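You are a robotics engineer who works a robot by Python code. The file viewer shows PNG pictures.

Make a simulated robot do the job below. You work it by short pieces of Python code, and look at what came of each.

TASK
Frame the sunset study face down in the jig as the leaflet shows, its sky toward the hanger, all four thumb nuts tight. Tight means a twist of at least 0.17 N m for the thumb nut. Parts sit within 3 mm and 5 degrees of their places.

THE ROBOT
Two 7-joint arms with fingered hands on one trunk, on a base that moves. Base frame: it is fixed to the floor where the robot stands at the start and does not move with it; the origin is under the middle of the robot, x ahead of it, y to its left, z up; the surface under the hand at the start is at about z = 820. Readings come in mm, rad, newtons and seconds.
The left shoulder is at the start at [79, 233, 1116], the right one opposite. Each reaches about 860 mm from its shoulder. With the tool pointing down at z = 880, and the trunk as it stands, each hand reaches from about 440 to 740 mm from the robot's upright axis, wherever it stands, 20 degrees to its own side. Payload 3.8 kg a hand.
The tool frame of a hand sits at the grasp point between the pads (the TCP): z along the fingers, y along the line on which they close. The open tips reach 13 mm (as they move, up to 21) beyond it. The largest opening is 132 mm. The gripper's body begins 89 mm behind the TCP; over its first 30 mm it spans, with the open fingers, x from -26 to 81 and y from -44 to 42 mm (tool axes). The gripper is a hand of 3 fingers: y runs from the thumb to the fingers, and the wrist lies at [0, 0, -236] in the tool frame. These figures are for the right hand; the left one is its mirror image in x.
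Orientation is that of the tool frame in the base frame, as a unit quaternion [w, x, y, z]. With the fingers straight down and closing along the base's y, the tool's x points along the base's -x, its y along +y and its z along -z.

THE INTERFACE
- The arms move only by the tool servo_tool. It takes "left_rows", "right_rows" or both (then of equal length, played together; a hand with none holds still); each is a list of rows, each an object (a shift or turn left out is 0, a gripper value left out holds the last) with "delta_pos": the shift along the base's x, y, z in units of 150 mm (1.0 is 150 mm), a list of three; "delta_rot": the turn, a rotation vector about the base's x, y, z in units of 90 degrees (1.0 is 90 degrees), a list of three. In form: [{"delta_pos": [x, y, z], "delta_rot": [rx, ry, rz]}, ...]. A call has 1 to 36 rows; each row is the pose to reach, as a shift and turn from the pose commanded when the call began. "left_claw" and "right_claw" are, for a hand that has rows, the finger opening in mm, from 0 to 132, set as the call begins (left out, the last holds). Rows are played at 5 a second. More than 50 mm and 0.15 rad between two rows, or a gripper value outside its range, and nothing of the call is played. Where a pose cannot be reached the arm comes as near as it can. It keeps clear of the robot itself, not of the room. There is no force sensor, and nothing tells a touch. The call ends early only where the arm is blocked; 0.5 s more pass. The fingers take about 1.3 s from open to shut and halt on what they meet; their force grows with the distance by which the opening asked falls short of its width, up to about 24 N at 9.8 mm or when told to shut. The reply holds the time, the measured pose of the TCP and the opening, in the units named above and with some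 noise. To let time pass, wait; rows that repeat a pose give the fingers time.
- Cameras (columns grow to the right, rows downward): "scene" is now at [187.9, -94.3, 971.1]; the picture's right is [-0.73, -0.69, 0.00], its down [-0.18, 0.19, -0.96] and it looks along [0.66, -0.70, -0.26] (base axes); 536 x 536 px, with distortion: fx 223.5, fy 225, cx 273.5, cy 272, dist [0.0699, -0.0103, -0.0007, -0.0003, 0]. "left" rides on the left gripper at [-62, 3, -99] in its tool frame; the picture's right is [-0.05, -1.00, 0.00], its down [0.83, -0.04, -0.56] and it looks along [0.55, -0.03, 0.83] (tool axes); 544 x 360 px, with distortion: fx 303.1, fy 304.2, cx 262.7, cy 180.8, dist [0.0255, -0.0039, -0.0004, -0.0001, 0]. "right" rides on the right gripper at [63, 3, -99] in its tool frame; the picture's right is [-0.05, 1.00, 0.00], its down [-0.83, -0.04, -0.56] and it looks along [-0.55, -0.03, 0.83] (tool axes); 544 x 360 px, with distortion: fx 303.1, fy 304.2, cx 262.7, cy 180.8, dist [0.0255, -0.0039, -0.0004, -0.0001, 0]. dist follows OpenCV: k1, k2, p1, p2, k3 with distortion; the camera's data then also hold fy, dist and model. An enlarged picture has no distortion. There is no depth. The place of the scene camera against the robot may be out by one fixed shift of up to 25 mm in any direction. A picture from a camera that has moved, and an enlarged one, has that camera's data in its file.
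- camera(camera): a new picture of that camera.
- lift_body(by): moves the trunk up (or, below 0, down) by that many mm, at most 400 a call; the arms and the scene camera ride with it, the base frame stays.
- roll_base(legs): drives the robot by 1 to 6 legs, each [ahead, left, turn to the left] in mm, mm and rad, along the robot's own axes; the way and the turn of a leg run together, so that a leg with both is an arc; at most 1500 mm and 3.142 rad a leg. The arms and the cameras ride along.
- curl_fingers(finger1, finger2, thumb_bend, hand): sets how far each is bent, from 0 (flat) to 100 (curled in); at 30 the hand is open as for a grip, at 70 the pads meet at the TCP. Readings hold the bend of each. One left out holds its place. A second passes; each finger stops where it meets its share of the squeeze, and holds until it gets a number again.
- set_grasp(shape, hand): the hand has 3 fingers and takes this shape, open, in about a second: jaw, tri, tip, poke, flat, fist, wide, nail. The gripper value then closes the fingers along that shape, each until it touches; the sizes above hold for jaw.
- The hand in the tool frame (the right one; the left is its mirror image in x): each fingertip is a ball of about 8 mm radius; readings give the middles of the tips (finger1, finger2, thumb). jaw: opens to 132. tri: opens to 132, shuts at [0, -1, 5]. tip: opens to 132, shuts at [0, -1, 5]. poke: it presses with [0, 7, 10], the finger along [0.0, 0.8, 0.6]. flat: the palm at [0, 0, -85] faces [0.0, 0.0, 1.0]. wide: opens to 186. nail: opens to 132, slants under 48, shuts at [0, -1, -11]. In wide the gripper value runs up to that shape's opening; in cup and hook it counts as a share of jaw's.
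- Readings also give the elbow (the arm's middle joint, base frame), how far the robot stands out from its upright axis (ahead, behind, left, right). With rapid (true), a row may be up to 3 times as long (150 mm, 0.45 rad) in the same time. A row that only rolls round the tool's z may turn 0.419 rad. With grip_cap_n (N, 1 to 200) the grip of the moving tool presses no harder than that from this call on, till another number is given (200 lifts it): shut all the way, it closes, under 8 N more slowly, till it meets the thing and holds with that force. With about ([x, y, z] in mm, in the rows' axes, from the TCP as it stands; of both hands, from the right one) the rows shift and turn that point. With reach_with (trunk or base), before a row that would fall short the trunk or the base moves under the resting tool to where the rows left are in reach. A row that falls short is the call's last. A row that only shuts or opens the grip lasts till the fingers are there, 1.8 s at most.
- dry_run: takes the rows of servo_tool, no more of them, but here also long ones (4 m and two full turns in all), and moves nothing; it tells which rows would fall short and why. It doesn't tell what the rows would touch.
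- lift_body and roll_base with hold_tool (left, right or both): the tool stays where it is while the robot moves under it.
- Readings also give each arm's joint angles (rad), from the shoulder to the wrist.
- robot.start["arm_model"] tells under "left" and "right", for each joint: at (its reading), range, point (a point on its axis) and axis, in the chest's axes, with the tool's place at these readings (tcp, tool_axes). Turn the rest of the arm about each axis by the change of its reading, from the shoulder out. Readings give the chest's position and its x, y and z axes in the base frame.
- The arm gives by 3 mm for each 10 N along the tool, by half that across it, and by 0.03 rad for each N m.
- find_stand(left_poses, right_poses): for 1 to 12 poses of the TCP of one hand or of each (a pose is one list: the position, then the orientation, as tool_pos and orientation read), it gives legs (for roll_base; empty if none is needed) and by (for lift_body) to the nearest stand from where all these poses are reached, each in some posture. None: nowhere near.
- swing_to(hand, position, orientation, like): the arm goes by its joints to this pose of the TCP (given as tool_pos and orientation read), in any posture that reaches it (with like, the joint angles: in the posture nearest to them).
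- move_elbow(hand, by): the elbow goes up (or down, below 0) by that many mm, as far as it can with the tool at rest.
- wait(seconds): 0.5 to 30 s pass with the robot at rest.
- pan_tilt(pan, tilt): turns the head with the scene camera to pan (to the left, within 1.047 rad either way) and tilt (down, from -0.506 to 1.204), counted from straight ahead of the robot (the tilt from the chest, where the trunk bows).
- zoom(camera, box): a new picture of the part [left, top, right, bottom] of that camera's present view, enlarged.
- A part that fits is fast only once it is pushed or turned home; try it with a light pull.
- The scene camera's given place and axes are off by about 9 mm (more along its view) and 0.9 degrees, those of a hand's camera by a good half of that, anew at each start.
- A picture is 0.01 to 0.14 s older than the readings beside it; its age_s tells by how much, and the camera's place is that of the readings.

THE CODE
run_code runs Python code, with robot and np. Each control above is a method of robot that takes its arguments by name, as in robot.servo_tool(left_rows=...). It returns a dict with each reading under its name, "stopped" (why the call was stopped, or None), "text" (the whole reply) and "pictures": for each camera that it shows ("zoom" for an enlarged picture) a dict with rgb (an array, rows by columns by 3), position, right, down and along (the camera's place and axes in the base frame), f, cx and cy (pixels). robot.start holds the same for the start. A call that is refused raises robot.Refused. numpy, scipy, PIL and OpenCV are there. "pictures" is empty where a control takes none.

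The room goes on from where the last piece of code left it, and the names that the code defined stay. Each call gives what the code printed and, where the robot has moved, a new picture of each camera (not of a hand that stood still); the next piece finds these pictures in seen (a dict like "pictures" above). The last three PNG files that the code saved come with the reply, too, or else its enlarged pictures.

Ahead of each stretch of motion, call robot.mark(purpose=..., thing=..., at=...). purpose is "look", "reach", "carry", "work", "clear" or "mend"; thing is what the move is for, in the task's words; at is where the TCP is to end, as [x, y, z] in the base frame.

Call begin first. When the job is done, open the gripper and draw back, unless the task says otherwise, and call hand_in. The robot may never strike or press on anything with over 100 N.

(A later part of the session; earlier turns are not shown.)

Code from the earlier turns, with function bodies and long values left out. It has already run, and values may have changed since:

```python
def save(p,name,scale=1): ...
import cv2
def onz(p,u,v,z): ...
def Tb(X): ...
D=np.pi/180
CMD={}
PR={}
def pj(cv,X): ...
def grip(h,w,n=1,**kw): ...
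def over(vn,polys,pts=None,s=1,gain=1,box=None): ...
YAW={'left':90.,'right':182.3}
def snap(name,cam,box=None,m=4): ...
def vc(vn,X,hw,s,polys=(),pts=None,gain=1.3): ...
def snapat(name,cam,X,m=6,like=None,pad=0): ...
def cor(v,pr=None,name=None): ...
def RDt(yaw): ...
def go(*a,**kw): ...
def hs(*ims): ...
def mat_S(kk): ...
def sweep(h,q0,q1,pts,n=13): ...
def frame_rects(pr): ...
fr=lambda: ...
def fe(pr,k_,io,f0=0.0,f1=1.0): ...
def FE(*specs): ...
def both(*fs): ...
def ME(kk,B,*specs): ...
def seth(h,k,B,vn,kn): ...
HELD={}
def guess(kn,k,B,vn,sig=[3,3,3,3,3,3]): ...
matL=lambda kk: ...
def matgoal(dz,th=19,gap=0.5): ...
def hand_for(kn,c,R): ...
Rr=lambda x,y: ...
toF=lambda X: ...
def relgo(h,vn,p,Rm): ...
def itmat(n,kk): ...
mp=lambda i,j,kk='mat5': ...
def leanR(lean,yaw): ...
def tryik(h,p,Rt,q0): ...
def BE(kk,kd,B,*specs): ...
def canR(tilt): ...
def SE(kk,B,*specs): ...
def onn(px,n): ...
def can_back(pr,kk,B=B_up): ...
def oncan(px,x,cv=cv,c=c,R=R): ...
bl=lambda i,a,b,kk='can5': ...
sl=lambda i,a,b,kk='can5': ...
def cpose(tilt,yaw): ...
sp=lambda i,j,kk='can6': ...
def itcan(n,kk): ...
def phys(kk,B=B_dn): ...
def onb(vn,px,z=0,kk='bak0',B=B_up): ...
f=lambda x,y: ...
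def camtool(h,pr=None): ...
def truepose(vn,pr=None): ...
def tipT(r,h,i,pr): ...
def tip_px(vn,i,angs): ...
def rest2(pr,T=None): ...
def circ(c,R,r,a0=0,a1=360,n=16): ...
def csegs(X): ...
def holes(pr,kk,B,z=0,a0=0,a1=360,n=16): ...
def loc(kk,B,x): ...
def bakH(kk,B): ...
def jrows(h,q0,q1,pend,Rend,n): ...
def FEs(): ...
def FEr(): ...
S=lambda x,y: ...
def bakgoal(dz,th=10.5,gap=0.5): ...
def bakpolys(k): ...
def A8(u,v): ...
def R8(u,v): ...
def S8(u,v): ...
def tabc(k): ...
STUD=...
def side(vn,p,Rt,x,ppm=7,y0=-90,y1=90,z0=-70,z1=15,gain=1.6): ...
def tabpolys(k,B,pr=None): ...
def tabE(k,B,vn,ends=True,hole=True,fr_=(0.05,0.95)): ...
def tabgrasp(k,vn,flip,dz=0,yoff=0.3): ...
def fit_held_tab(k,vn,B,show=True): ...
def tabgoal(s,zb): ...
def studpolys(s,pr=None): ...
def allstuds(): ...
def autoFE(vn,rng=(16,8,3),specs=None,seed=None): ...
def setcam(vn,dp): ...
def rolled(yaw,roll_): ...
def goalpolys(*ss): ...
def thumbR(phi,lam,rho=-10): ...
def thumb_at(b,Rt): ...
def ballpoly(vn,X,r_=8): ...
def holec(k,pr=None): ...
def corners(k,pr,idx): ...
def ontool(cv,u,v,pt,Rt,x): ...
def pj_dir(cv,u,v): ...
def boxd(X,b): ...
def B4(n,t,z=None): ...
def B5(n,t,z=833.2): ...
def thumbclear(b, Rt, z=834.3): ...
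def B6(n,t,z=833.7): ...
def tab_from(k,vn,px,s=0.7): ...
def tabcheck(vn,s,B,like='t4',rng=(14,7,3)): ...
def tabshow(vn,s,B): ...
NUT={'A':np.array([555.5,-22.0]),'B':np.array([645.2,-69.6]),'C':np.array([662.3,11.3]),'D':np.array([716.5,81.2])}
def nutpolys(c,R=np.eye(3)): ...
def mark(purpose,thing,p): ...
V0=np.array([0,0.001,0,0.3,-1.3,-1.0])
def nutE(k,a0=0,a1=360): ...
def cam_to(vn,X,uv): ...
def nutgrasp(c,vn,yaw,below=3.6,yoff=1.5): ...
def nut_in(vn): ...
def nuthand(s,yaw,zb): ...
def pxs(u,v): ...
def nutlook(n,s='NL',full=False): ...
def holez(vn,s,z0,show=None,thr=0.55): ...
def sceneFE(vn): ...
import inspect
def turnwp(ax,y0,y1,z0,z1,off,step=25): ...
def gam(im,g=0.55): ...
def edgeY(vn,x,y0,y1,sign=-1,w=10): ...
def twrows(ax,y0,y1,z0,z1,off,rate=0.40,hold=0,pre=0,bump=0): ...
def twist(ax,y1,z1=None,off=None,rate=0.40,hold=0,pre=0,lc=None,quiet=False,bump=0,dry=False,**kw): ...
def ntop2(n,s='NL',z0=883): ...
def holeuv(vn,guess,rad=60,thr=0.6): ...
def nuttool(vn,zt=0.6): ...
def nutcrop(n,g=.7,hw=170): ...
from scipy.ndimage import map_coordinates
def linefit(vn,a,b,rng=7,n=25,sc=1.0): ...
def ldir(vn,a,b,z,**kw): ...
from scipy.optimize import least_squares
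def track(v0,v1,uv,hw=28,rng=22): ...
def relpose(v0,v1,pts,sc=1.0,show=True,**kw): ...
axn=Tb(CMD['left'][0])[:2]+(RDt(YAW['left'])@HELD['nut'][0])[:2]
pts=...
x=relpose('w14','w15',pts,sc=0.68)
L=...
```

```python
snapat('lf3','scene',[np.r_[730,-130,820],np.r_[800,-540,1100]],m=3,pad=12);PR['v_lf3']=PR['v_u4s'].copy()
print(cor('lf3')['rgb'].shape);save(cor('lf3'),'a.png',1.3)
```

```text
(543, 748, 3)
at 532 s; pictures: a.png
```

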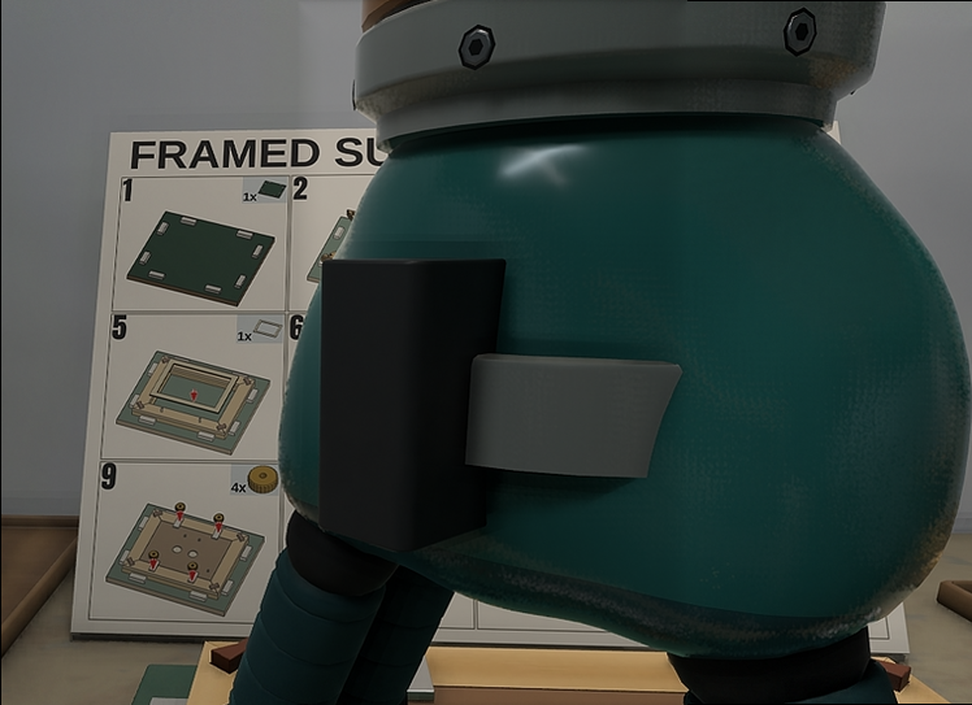

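```python
cv=cor('lf3');s=1.3
BL=onz(cv,71/s,638/s,820.5);BR=onz(cv,909/s,660/s,820.5);print(BL,BR)
e=(BR-BL)/np.linalg.norm(BR-BL);nb=np.cross([0,0,1],e)
for B,uv in ((BL,(110,132)),(BR,(838,121))):
    f=least_squares(lambda p:pj(cv,B+p[0]*nb+[0,0,p[1]])[0]-np.array(uv)/s,[100,250]);print(B+f.x[0]*nb+[0,0,f.x[1]],f.x,f.fun)
wp=[(np.r_[461,-297,912],-42,14),(np.r_[560,-150,925],50,40),(np.r_[NUT['B']-(RDt(90)@[0,1.3,0])[:2],895],88,30),(np.r_[NUT['B']-(RDt(90)@[0,1.3,0])[:2],866],90,20)]
go(left=wp,dry=True)
for s_ in ('FL','FR','NR'):
    go(left=[(np.r_[STUD[s_],930],100,60)]+[(np.r_[STUD[s_],884],y,60) for y in (150,160,165,170)],dry=True)
```

```text
[ 753.3   -136.656  820.5  ] [ 748.731 -560.372  820.5  ]
[ 902.668 -138.267 1085.496] [149.376 264.996] [0. 0.]
[ 900.75  -562.011 1085.728] [152.028 265.228] [0. 0.]
22 rows; every row is in reach
left fingertips at the last pose, as now bent (base frame): [[550.0, -297.0, 860.0], [540.0, -319.0, 861.0], [591.0, -328.0, 862.0]]
30 rows; left hand would fall short: row 25, 26, 27, 28, 29, 30 (row 25: joint 7 at its end (1 is at the shoulder); short by 1.0 mm and 1.292 rad; another posture of the arm reaches the last pose; with reach_with the robot looks for a place from which the rows are in reach)
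left fingertips at the last pose, as now bent (base frame): [[452.0, -543.0, 878.0], [472.0, -556.0, 879.0], [490.0, -507.0, 880.0]]
30 rows; left hand would fall short: row 25, 26, 27, 28, 29, 30 (row 25: joint 7 at its end (1 is at the shoulder); short by 2.0 mm and 1.414 rad; another posture of the arm reaches the last pose; with reach_with the robot looks for a place from which the rows are in reach)
left fingertips at the last pose, as now bent (base frame): [[409.0, -643.0, 878.0], [429.0, -656.0, 879.0], [446.0, -608.0, 880.0]]
30 rows; left hand would fall short: row 25, 26, 27, 28, 29, 30 (row 25: joint 7 at its end (1 is at the shoulder); short by 1.0 mm and 0.681 rad; another posture of the arm reaches the last pose; with reach_with the robot looks for a place from which the rows are in reach)
left fingertips at the last pose, as now bent (base frame): [[239.0, -570.0, 878.0], [259.0, -583.0, 879.0], [277.0, -534.0, 880.0]]
at 532 s; pictures: scene
```

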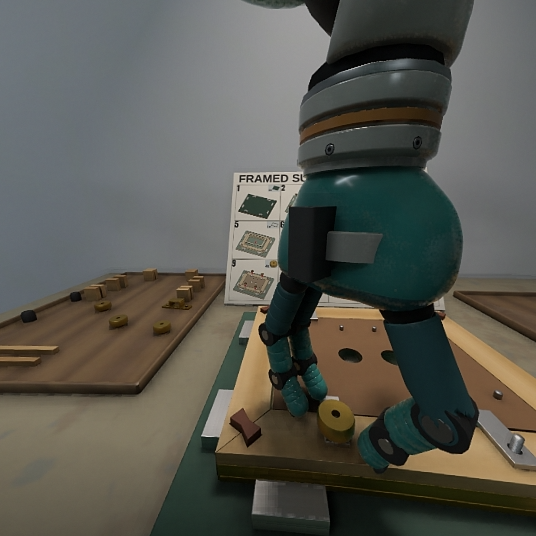

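```python
mark('reach','thumb nut',wp[-1][0])
r=go(left=wp)
snap('x1','left');PR['v_x1']=PR['v_u4'].copy()
print(PR['v_u4'],PR['v_u1'],V0)
cB=np.r_[NUT['B'],838.7]
save(vc('x1',cB,330,1.6,nutpolys(cB)),'a.png')
```

```text
left pos [646.539 -70.487 866.2  ] yaw 89.83 z-axis [  -0.1   -0.2 -100. ] err [ 0.039 -0.887  0.2  ] [-0.096  0.063 -0.165] grip 33.1 tri 
   tips [[-11.9, 24.4, 6.8], [11.5, 24.2, 4.7], [-0.5, -25.6, 4.6]] q [2.079, 1.012, -1.951, 1.578, -1.23, 1.093, 0.846] elbow [ 450.  114. 1229.]
t 536.9 base [ 104.818 -266.002] head -0.003 chest z 1133.8 stopped None
[-0.     0.002 -0.    -1.786  0.792  0.054] [ 0.     0.001  0.     1.369 -1.726 -1.281] [ 0.     0.001  0.     0.3   -1.3   -1.   ]
at 537 s; pictures: scene, left, a.png
```

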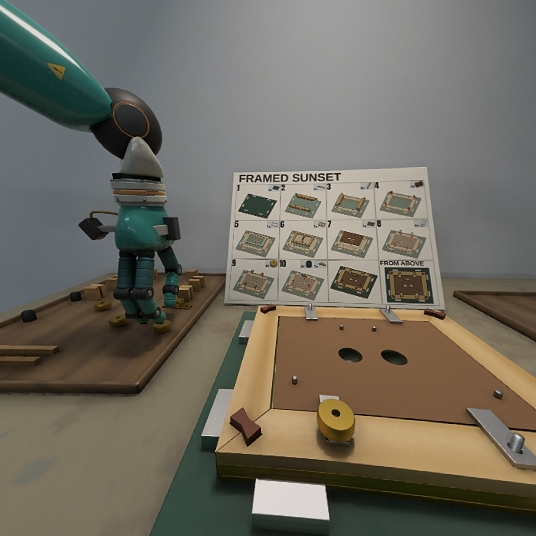

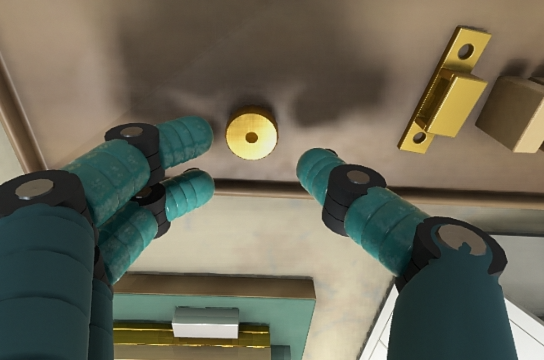

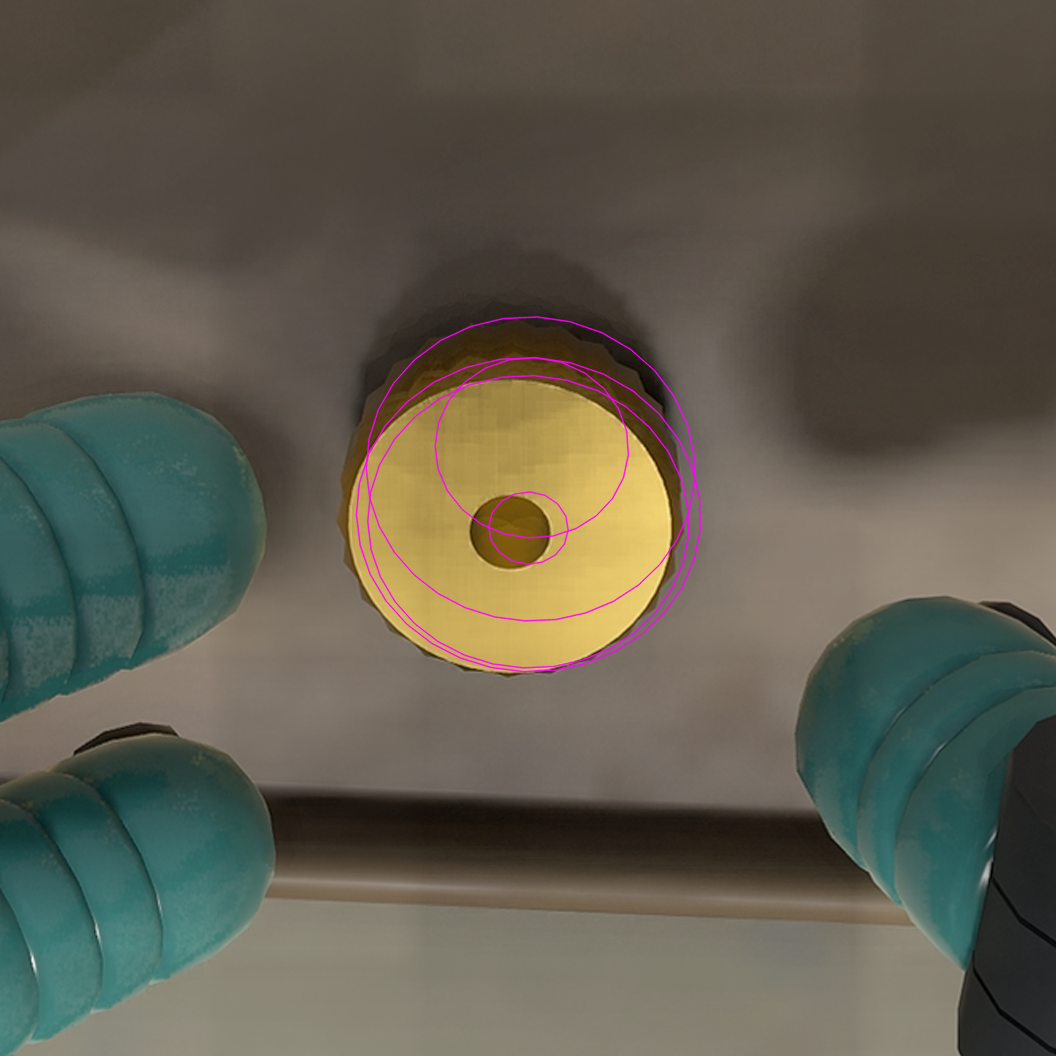

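```python
def nuttool(vn,zt=0.6,g=(0,1)):
    cv=cor(vn);pt,Rt=truepose(vn);uv=holeuv(vn,pj(cv,pt+Rt@[g[0],g[1],zt])[0])
    X=onz(cv,*uv,800.);C=Rt.T@(cv['position']-pt);d=Rt.T@(X-cv['position']);return C+d*(zt-C[2])/d[2]
def discfit(vn,c0,r=11.5,rng=5):
    """fit a level disc of radius r (centre c0 in the tool frame) to the edge of the top face; returns the centre in the tool frame"""
    cv=cor(vn);pt,Rt=truepose(vn);im=cv2.GaussianBlur(cv['rgb'].astype(np.float32),(0,0),1.0);a=np.arange(0,360,6)*D
    def ring(c,rr): return pj(cv,pt+(c+rr*np.c_[np.cos(a),np.sin(a),0*a])@Rt.T)
    c=np.array(c0,float)
    for it,rg in enumerate((rng,3,2)):
        U=ring(c,r);N_=ring(c,r+.1)-U;N_/=np.linalg.norm(N_,axis=1)[:,None];o=np.arange(-rg-1,rg+1.01,.25)
        P=U[:,None]+o[None,:,None]*N_[:,None];G=np.stack([map_coordinates(im[...,k],[P[...,1],P[...,0]],order=1) for k in range(3)],-1)
        g=np.linalg.norm(G[:,4:]-G[:,:-4],axis=-1);k=g.argmax(1);T=U+o[2:-2][k][:,None]*N_;w=np.minimum(1,g.max(1)/np.median(g.max(1)))
        s=least_squares(lambda c:((ring(c,r)-T)*N_).sum(1)*w,c,loss='cauchy',f_scale=0.5);c=s.x
    return c,np.median(np.abs(s.fun))
c0=nuttool('x1',27.7);print(c0,discfit('x1',c0))
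for n,z in (('w12',1.4),('w15',1.4),('w0',.6),('w14',1),('w11',1.2)): print(n,discfit(n,nuttool(n,z)))
save(cor('x1')['rgb'][60:700,1500:2139],'a.png',1.6)
```

```text
[-1.515  1.257 27.7  ] (array([-1.719,  1.215, 27.156]), np.float64(0.21610982425283948))
w12 (array([ 0.135, -0.441,  0.826]), np.float64(0.1702958019548763))
w15 (array([-0.217, -0.422,  1.488]), np.float64(0.01903265472310723))
w0 (array([-0.243,  0.956, -0.241]), np.float64(0.09674757114922428))
w14 (array([-2.978,  0.955,  0.064]), np.float64(0.306808244813353))
w11 (array([0.875, 0.305, 1.107]), np.float64(0.22500665606790327))
at 537 s; pictures: a.png
```

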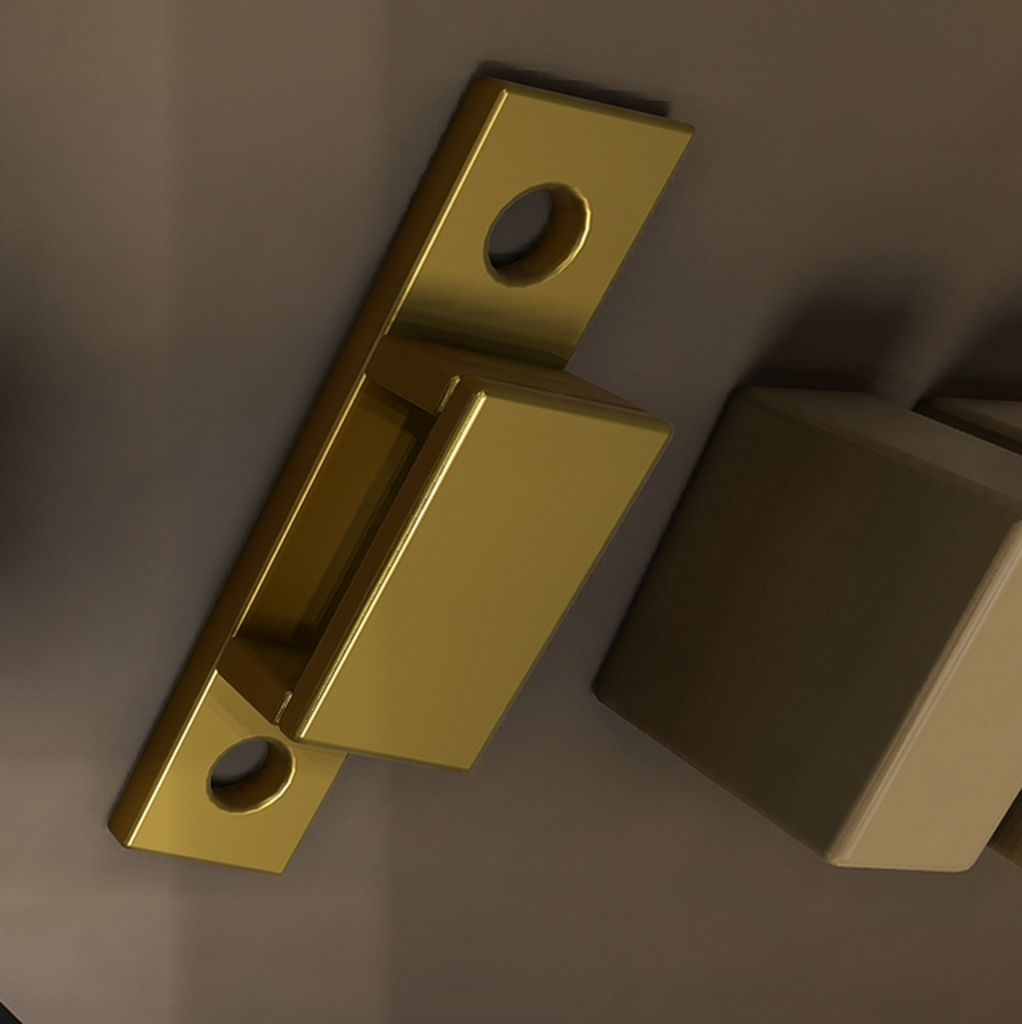

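```python
def nutdown(c,yaw,z=839.4,want=(0.1,1.2),k=0.85):
    d=RDt(yaw)@np.r_[c[0]-want[0],c[1]-want[1],0];p=Tb(CMD['left'][0]);q=np.r_[p[:2]+k*d[:2],z]
    return [(np.r_[q[:2],z+14],yaw,12),(q,yaw,8)]
wp=nutdown([-1.65,1.23],90);mark('reach','thumb nut',wp[-1][0])
go(left=wp)
r=grip('left',0,grip_cap_n=10)
snap('x2','left');PR['v_x2']=PR['v_u4'].copy();print(discfit('x2',nuttool('x2',1)))
def carrywp(s_,yaw,zend=905):
    p=Tb(CMD['left'][0]);y0=YAW['left'];e=np.r_[STUD[s_],zend]-RDt(yaw)@HELD['nut'][0]*[1,1,0]
    return [(p+[0,0,22],y0,10),(np.r_[p[0]-4,p[1]-25,905],y0+(yaw-y0)*.12,25),(np.r_[e[0],e[1]+30,918],yaw-(yaw-y0)*.1,40),(e,yaw,15)]
for y in (125,135,145): go(left=carrywp('FL',y)+[(np.r_[STUD['FL'],883],y,20)],dry=True)
```

```text
left pos [645.136 -69.237 841.8  ] yaw 89.83 z-axis [  -0.1   -0.2 -100. ] err [-1.338 -1.125  2.4  ] [-0.096  0.063 -0.165] grip 33.1 tri 
   tips [[-11.9, 24.4, 6.8], [11.5, 24.2, 4.7], [-0.5, -25.6, 4.6]] q [2.033, 0.995, -1.96, 1.566, -1.258, 1.051, 0.852] elbow [ 456.  114. 1217.]
t 538.2 base [ 104.818 -266.002] head -0.003 chest z 1133.8 stopped None
left pos [645.491 -69.304 842.1  ] yaw 89.83 z-axis [  -0.1   -0.2 -100. ] err [-0.984 -1.191  2.7  ] [-0.096  0.063 -0.165] grip 15.6 tri 
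   tips [[-12.5, 15.7, 4.3], [11.7, 17.3, 5.6], [-1.2, -17.7, 4.5]] q [2.035, 0.995, -1.96, 1.567, -1.258, 1.051, 0.852] elbow [ 456.  114. 1217.]
t 539.5 base [ 104.818 -266.002] head -0.003 chest z 1133.7 stopped None
Traceback (most recent call last):
  File "code299", line 7, in <module>
    snap('x2','left');PR['v_x2']=PR['v_u4'].copy();print(discfit('x2',nuttool('x2',1)))
                                                                      ~~~~~~~^^^^^^^^
  File "code298", line 2, in nuttool
    cv=cor(vn);pt,Rt=truepose(vn);uv=holeuv(vn,pj(cv,pt+Rt@[g[0],g[1],zt])[0])
                                     ~~~~~~^^^^^^^^^^^^^^^^^^^^^^^^^^^^^^^^^^^
  File "code282", line 5, in holeuv
    cand=[i for i in range(1,n) if st[i,4]>600];i=min(cand,key=lambda i:np.linalg.norm(cen[i]-rad))
                                                  ~~~^^^^^^^^^^^^^^^^^^^^^^^^^^^^^^^^^^^^^^^^^^^^^^
ValueError: min() iterable argument is empty
at 540 s; pictures: scene, left, 5702_zoom.png, 5703_zoom.png, 5704_zoom.png
```

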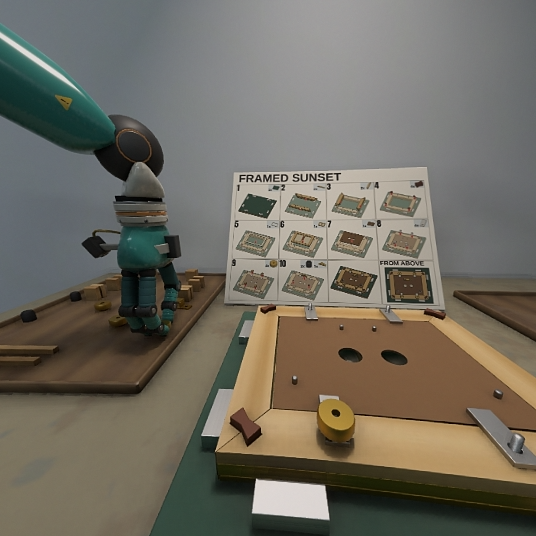

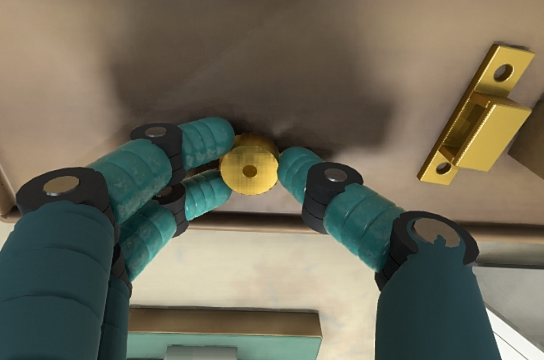

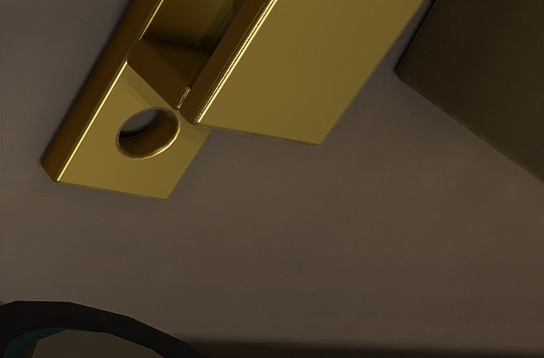

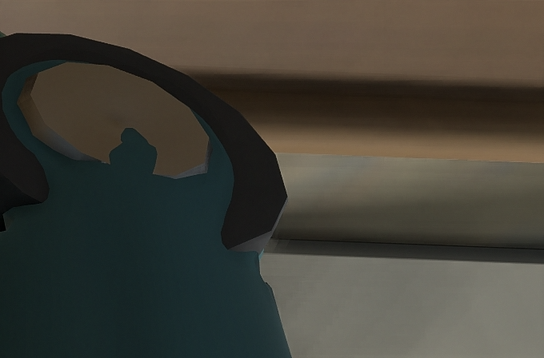

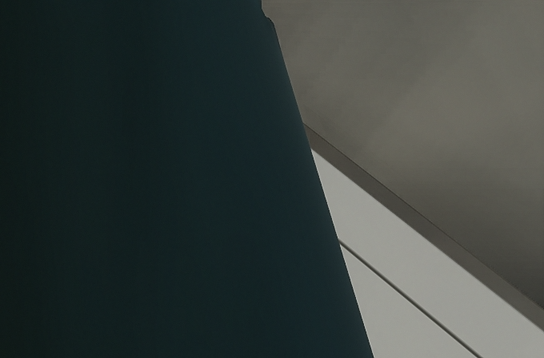

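```python
c,e=discfit('x2',[0,1.2,1.5],rng=10);print(c,e)
pt,Rt=truepose('x2');save(vc('x2',pt+Rt@c,260,2,nutpolys(pt+Rt@c)),'a.png')
def carrywp(s_,yaw,zend=905):
    p=Tb(CMD['left'][0]);y0=YAW['left'];e=np.r_[STUD[s_],zend]-RDt(yaw)@HELD['nut'][0]*[1,1,0]
    return [(p+[0,0,22],y0,10),(np.r_[p[0]-4,p[1]-25,905],y0+(yaw-y0)*.12,25),(np.r_[e[0],e[1]+30,918],yaw-(yaw-y0)*.1,40),(e,yaw,15)]
for y in (125,135,145): go(left=carrywp('FL',y)+[(np.r_[STUD['FL'],883],y,20)],dry=True)
```

```text
[0.609 1.109 2.073] 0.32940585203642825
14 rows; every row is in reach
left fingertips at the last pose, as now bent (base frame): [[457.0, -521.0, 878.0], [461.0, -544.0, 878.0], [492.0, -526.0, 879.0]]
14 rows; every row is in reach
left fingertips at the last pose, as now bent (base frame): [[456.0, -524.0, 878.0], [464.0, -547.0, 878.0], [491.0, -523.0, 879.0]]
15 rows; every row is in reach
left fingertips at the last pose, as now bent (base frame): [[456.0, -527.0, 878.0], [467.0, -548.0, 878.0], [490.0, -520.0, 879.0]]
at 540 s; pictures: scene, a.png
```

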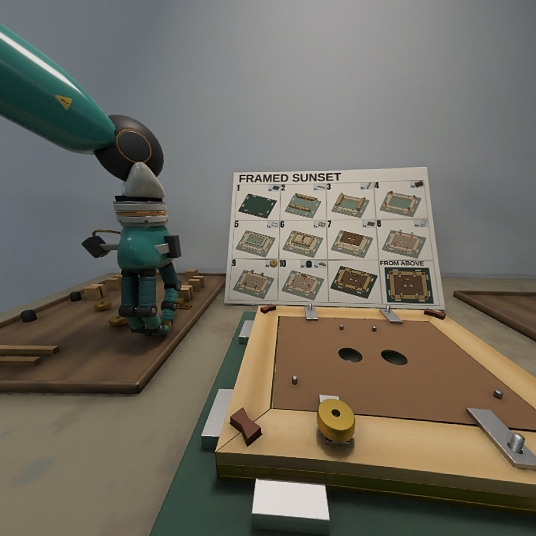

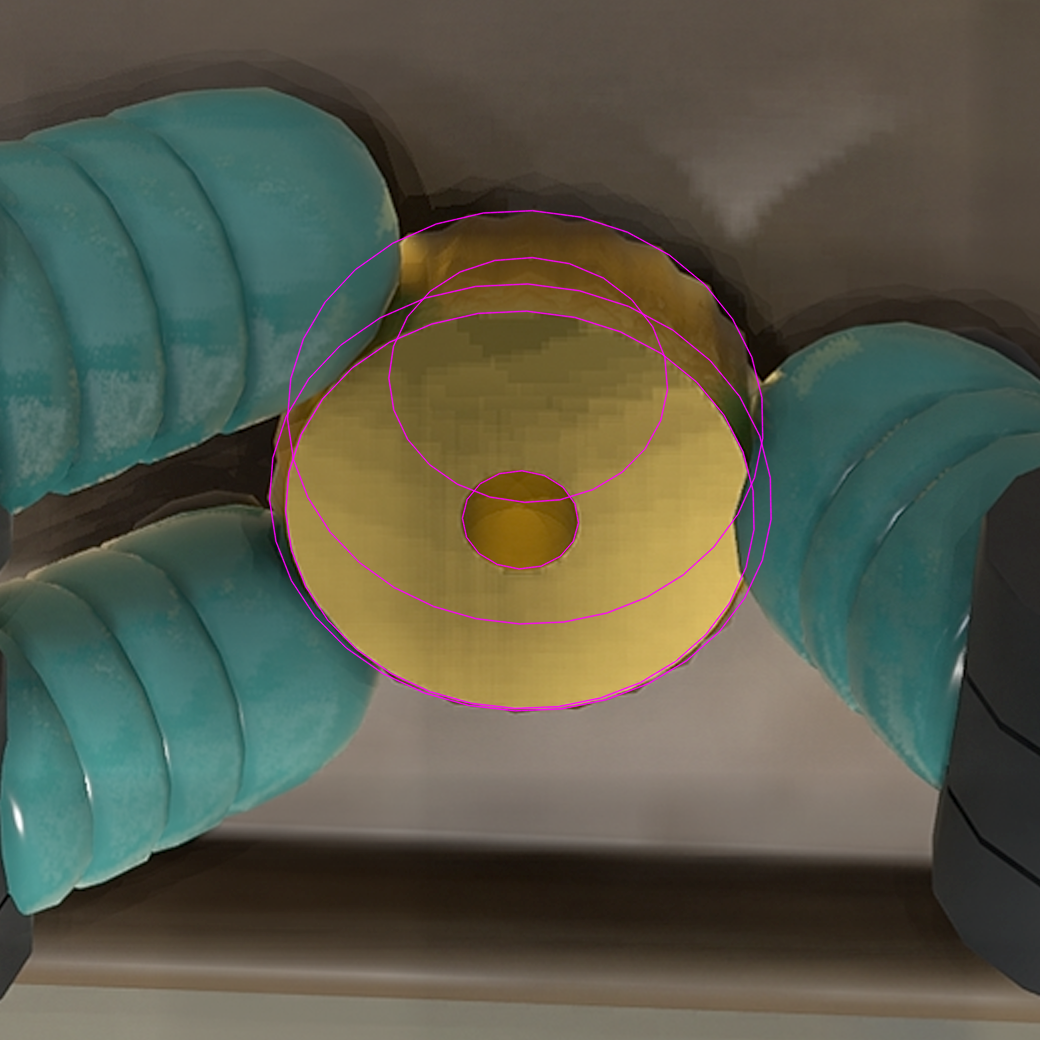

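```python
HELD['nut']=(np.array([0.5,1.1,1.9]),HELD['nut'][1])
def ok(wp):
    import io,contextlib
    with contextlib.redirect_stdout(io.StringIO()): r=go(left=wp,dry=True)
    return r['text'].startswith('every row')
for y in (148,152,156): print(y,ok(carrywp('FL',y)+[(np.r_[STUD['FL'],883],y,20)]))
```

```text
148 True
152 True
156 True
at 540 s; pictures: scene
```

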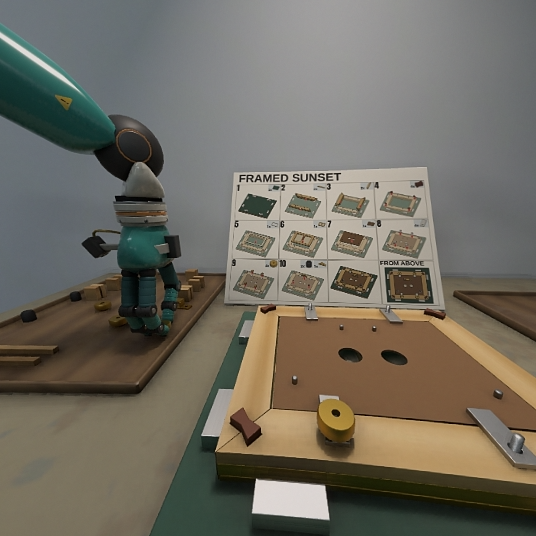

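```python
best=156
for y in (160,165,170,175,180,185):
    if ok(carrywp('FL',y)+[(np.r_[STUD['FL'],883],y,20)]): best=y
    else: break
print(best);Y0=best-4
wp=carrywp('FL',Y0,910);mark('carry','thumb nut',np.r_[STUD['FL'],886])
go(left=wp)
def nutlook(n,s='NL'):
    snap(n,'left');PR['v_'+n]=PR['v_u4'].copy()
    snapat(n+'s','scene',[np.r_[STUD[s],882]],m=6);PR['v_'+n+'s']=PR['v_u4s'].copy()
nutlook('x3','FL');c,e=discfit('x3',HELD['nut'][0],rng=8);print(c,e)
pt,Rt=truepose('x3');print(pt+Rt@c)
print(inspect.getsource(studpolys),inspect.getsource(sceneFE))
save(vc('x3',pt+Rt@c,400,1.3,nutpolys(pt+Rt@c)[:2]),'a.png');save(cor('x3s'),'b.png',1.8)
```

```text
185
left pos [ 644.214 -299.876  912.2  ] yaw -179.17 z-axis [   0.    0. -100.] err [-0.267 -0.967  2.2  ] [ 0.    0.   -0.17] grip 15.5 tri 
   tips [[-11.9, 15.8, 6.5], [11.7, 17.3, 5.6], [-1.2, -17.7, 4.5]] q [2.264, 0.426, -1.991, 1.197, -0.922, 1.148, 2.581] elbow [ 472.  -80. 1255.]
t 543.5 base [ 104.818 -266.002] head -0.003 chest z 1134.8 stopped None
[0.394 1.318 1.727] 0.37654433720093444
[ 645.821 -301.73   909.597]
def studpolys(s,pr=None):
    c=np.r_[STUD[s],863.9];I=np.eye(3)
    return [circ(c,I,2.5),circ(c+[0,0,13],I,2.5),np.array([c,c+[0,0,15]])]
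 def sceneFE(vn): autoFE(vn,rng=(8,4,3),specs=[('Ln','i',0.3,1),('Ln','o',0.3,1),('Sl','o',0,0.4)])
at 543 s; pictures: scene, left, a.png, b.png
```

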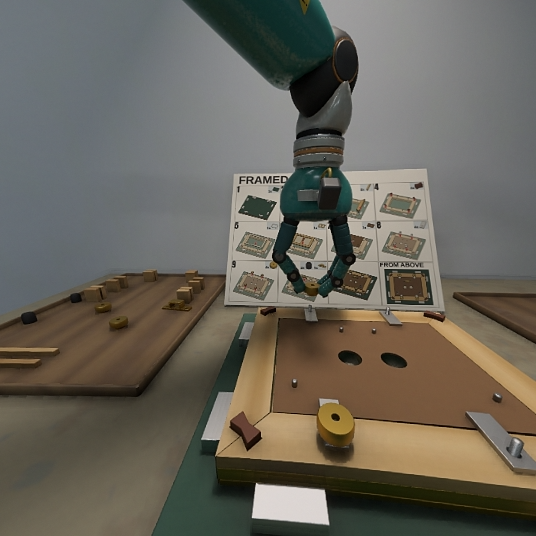

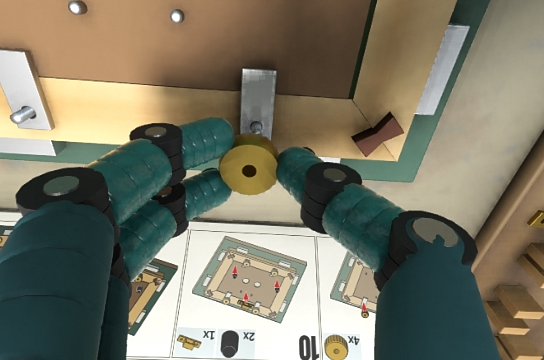

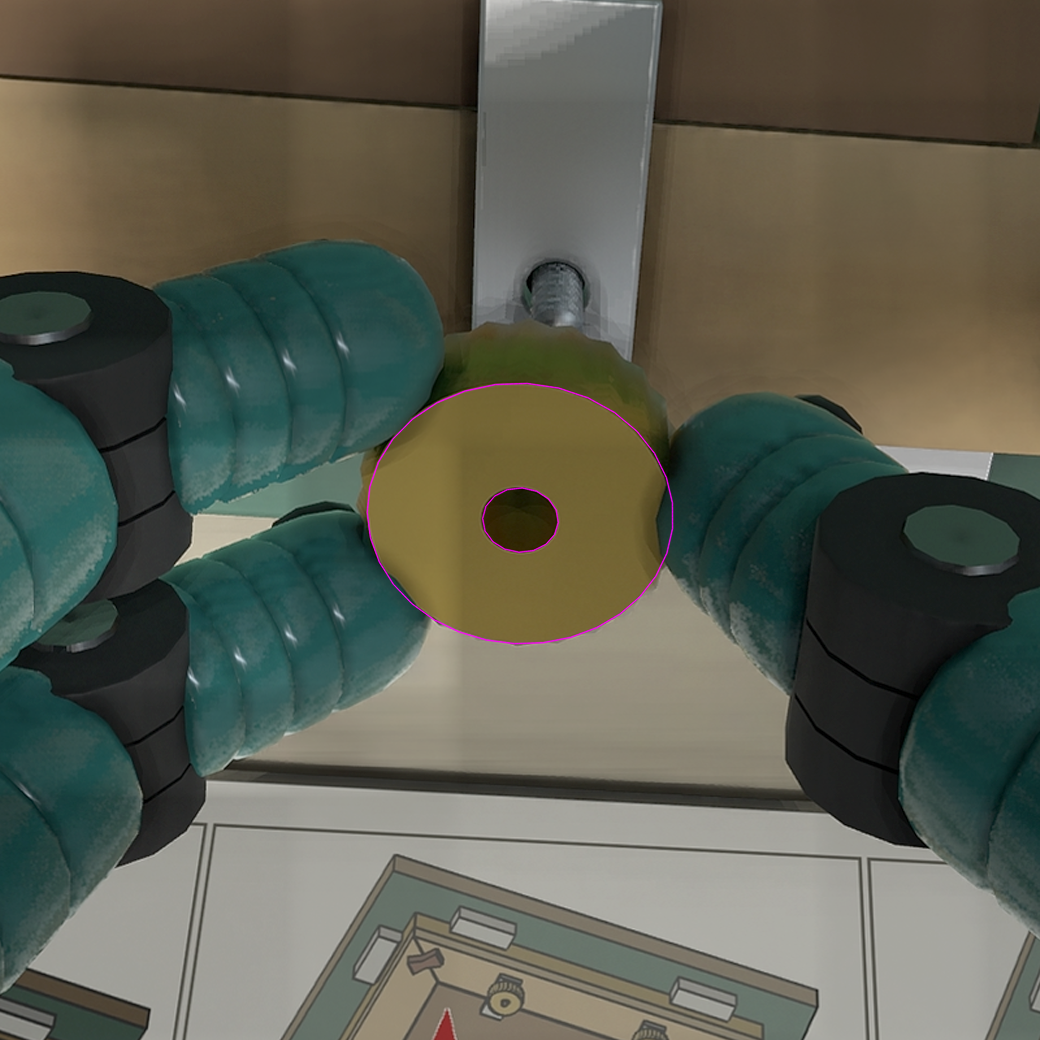

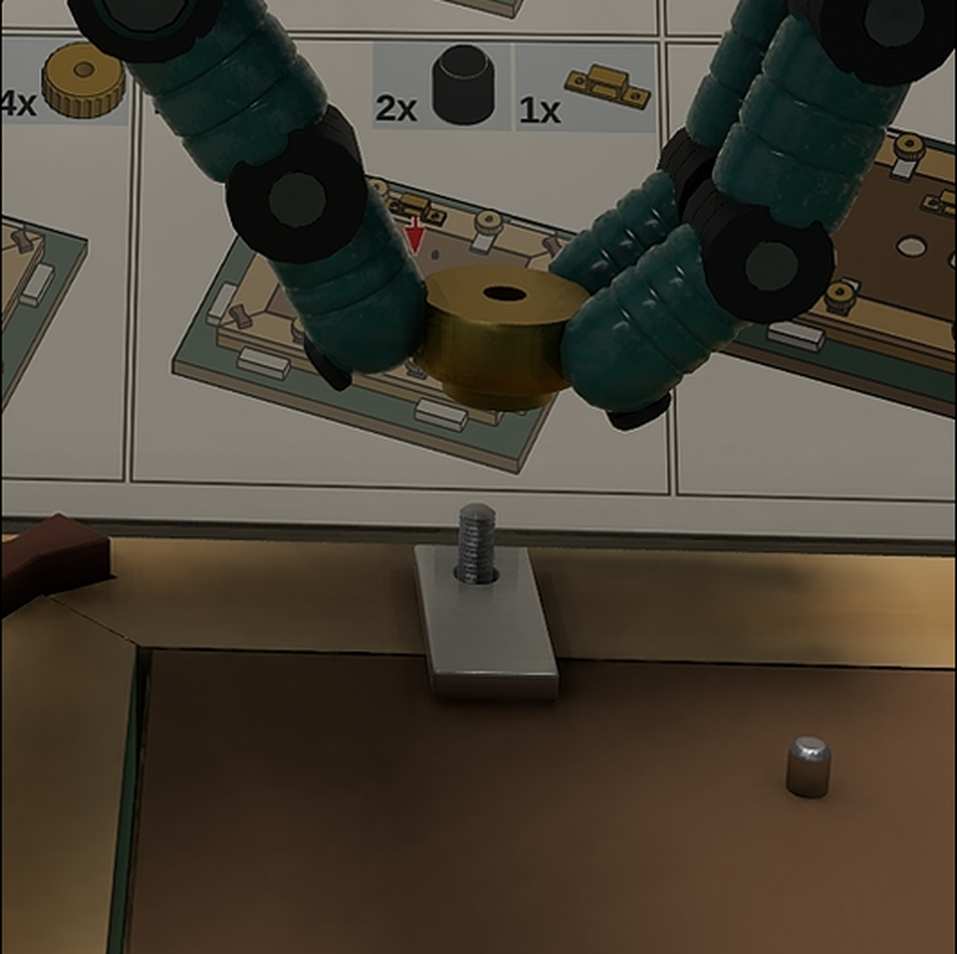

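```python
autoFE('x3',rng=(16,8,3),specs=[('Lf',s_,f0,f0+.33) for s_ in 'io' for f0 in (0,.33,.66)]+[('Sl','o',f0,f0+.33) for f0 in (0,.33,.66)])
pt,Rt=truepose('x3');print('tcp',pt,'nut',pt+Rt@c,'tilt',Rt[:,2])
a=vc('x3',np.r_[STUD['FL'],868],110,3.2,studpolys('FL')+goalpolys('FL'),gain=1.5);b=vc('x3',np.r_[STUD['FR'],872],110,3.2,studpolys('FR')+goalpolys('FR'),gain=1.2)
save(hs(a,b),'a.png')
cs=cor('x3s');cam_to('x3s',np.r_[STUD['FL'],867.9],np.array([476.5,574])/1.8)
save(over('x3s',studpolys('FL')+goalpolys('FL')+nutpolys(pt+Rt@c),None,s=3,gain=1.5,box=[160,120,380,400]),'b.png')
```

```text
[('x3', 142, 0.13)]
[-0.001 -0.001 -0.001 -2.091  0.528 -0.586]
tcp [ 644.984 -301.157  911.793] nut [ 645.394 -302.469  910.065] tilt [-0.003  0.    -1.   ]
at 543 s; pictures: a.png, b.png
```

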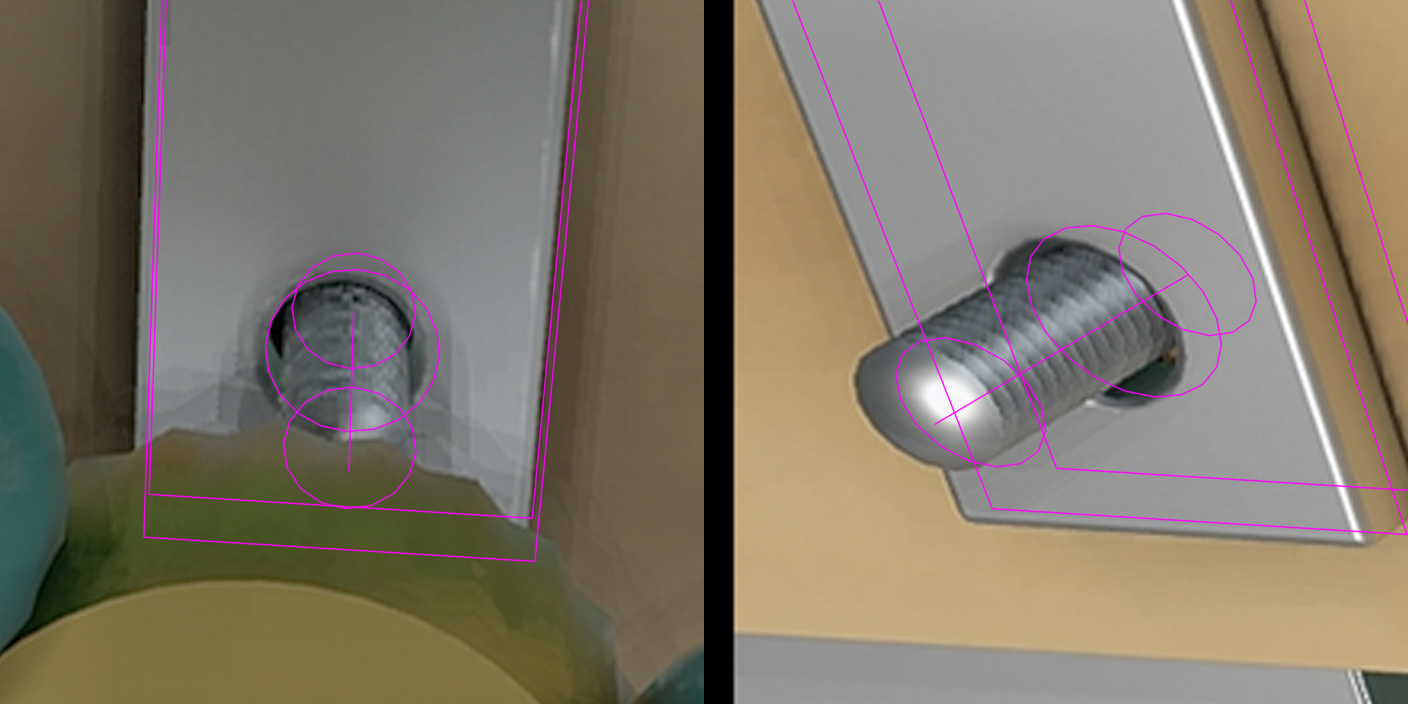

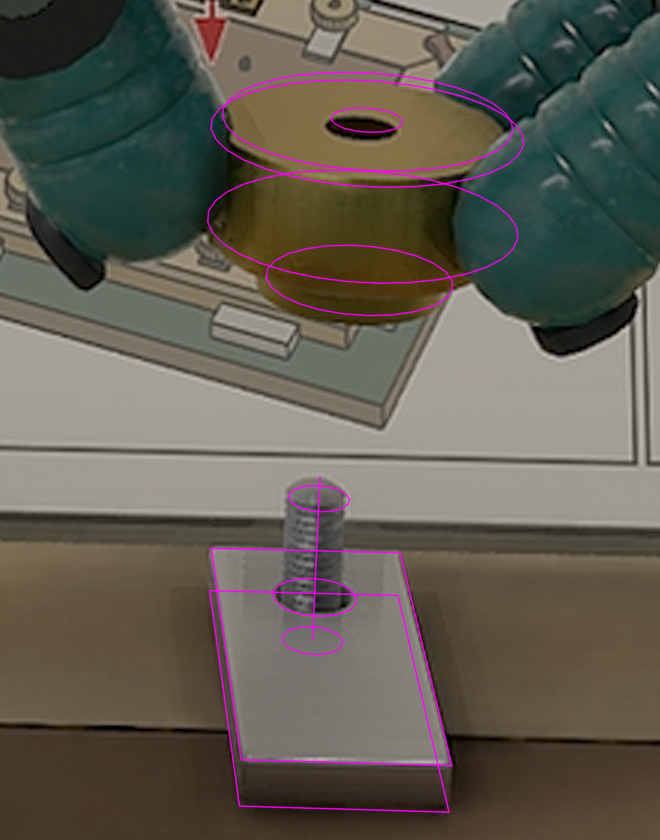

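```python
HELD['nut']=(np.array([0.4,1.3,1.75]),HELD['nut'][1])
p=Tb(CMD['left'][0]);q=np.r_[p[:2]+[-0.8,1.7],895.5]
go(left=[(q+[0,0,6],None,8),(q,None,6)])
FARSP=[('Lf',s_,f0,f0+.33) for s_ in 'io' for f0 in (0,.33,.66)]+[('Sl','o',f0,f0+.33) for f0 in (0,.33,.66)]
nutlook('x4','FL');c,e=discfit('x4',HELD['nut'][0],rng=8);print(c,e)
autoFE('x4',rng=(16,8,3),specs=FARSP)
pt,Rt=truepose('x4');print('tcp',pt,'nut',pt+Rt@c,'tilt',Rt[:,2])
a=vc('x4',np.r_[STUD['FL']+[-14,0],868],160,2.2,studpolys('FL')+goalpolys('FL'),gain=1.5)
save(hs(a,over('x4s',[],None,s=3,gain=1.5,box=[160,140,380,380])),'a.png')
```

```text
left pos [ 642.747 -298.218  895.3  ] yaw -179.28 z-axis [   0.2   -0.2 -100. ] err [-0.934 -1.01  -0.2  ] [-0.088 -0.136 -0.282] grip 14.9 tri 
   tips [[-11.8, 15.7, 4.8], [11.7, 17.3, 5.6], [0.6, -16.9, 5.4]] q [2.243, 0.424, -2.002, 1.211, -0.937, 1.117, 2.587] elbow [ 476.  -78. 1245.]
t 544.7 base [ 104.818 -266.002] head -0.003 chest z 1134.8 stopped None
[0.834 1.2   2.408] 0.2439747104759838
[('x4', 98, 0.03)]
[-0.    -0.     0.     0.181  0.595 -0.042]
tcp [ 644.018 -294.799  896.15 ] nut [ 644.868 -295.986  893.741] tilt [-0.  0. -1.]
at 545 s; pictures: scene, left, a.png
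```

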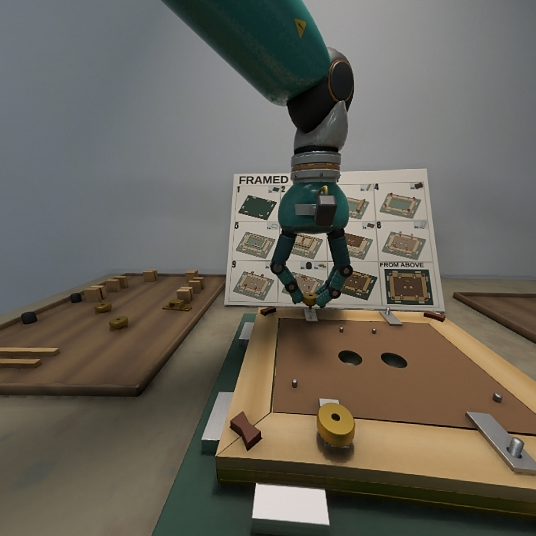

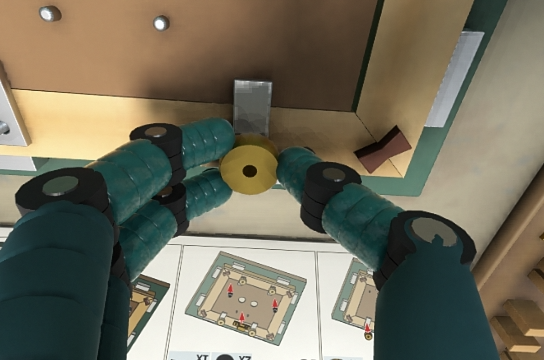

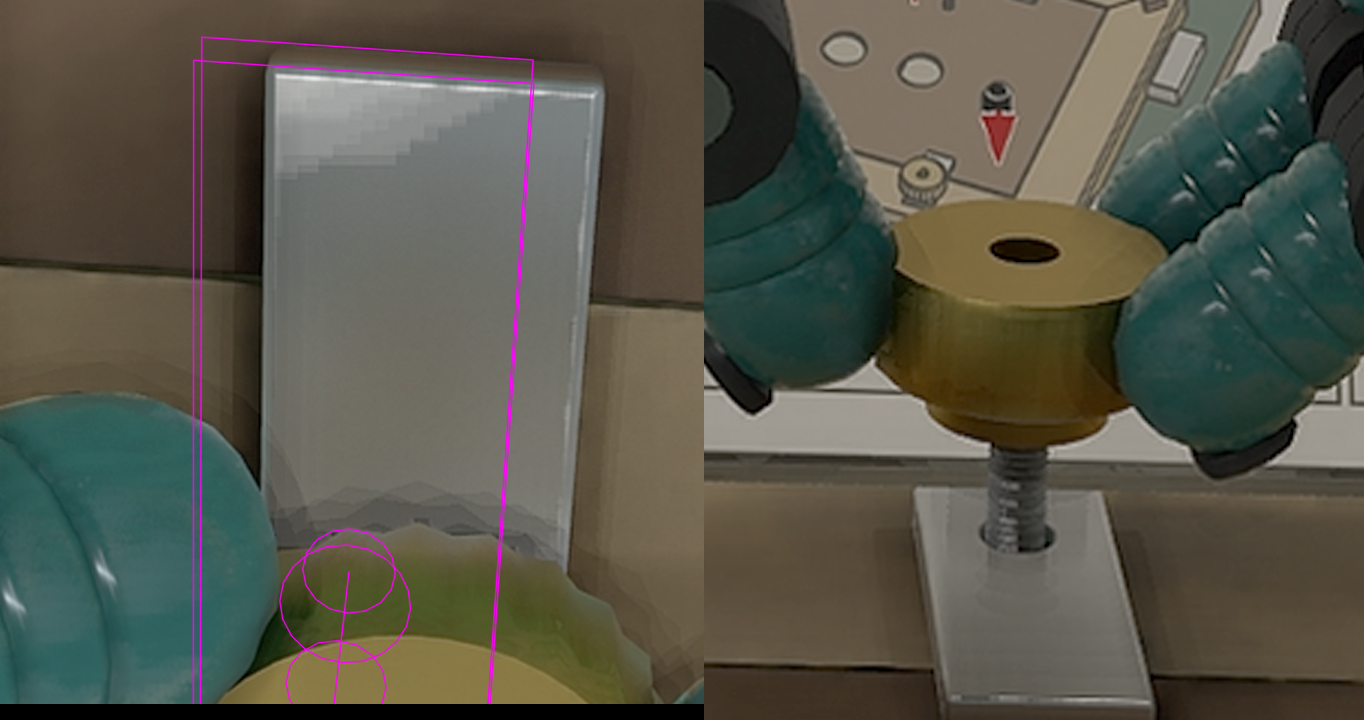

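```python
q=np.r_[Tb(CMD['left'][0])[:2]+[-0.2,-0.2],883.5]
go(left=[(q,None,3.5)])
nutlook('x5','FL');c,e=discfit('x5',HELD['nut'][0],rng=8);print(c,e)
save(hs(over('x4s',[],None,s=3,gain=1.5,box=[160,140,380,380]),over('x5s',[],None,s=3,gain=1.5,box=[160,140,380,380])),'a.png')
```

```text
left pos [ 643.47  -297.366  884.9  ] yaw -179.28 z-axis [   0.2   -0.2 -100. ] err [-0.01   0.043  1.4  ] [-0.088 -0.136 -0.282] grip 15.4 tri 
   tips [[-12.1, 14.6, 5.5], [12.3, 15.8, 5.2], [-0.1, -17.0, 3.9]] q [2.227, 0.415, -2.007, 1.204, -0.946, 1.103, 2.588] elbow [ 475.  -84. 1243.]
t 546.2 base [ 104.818 -266.002] head -0.003 chest z 1134.9 stopped None
[0.591 1.141 1.149] 0.21576830916175438
at 546 s; pictures: scene, left, a.png
```

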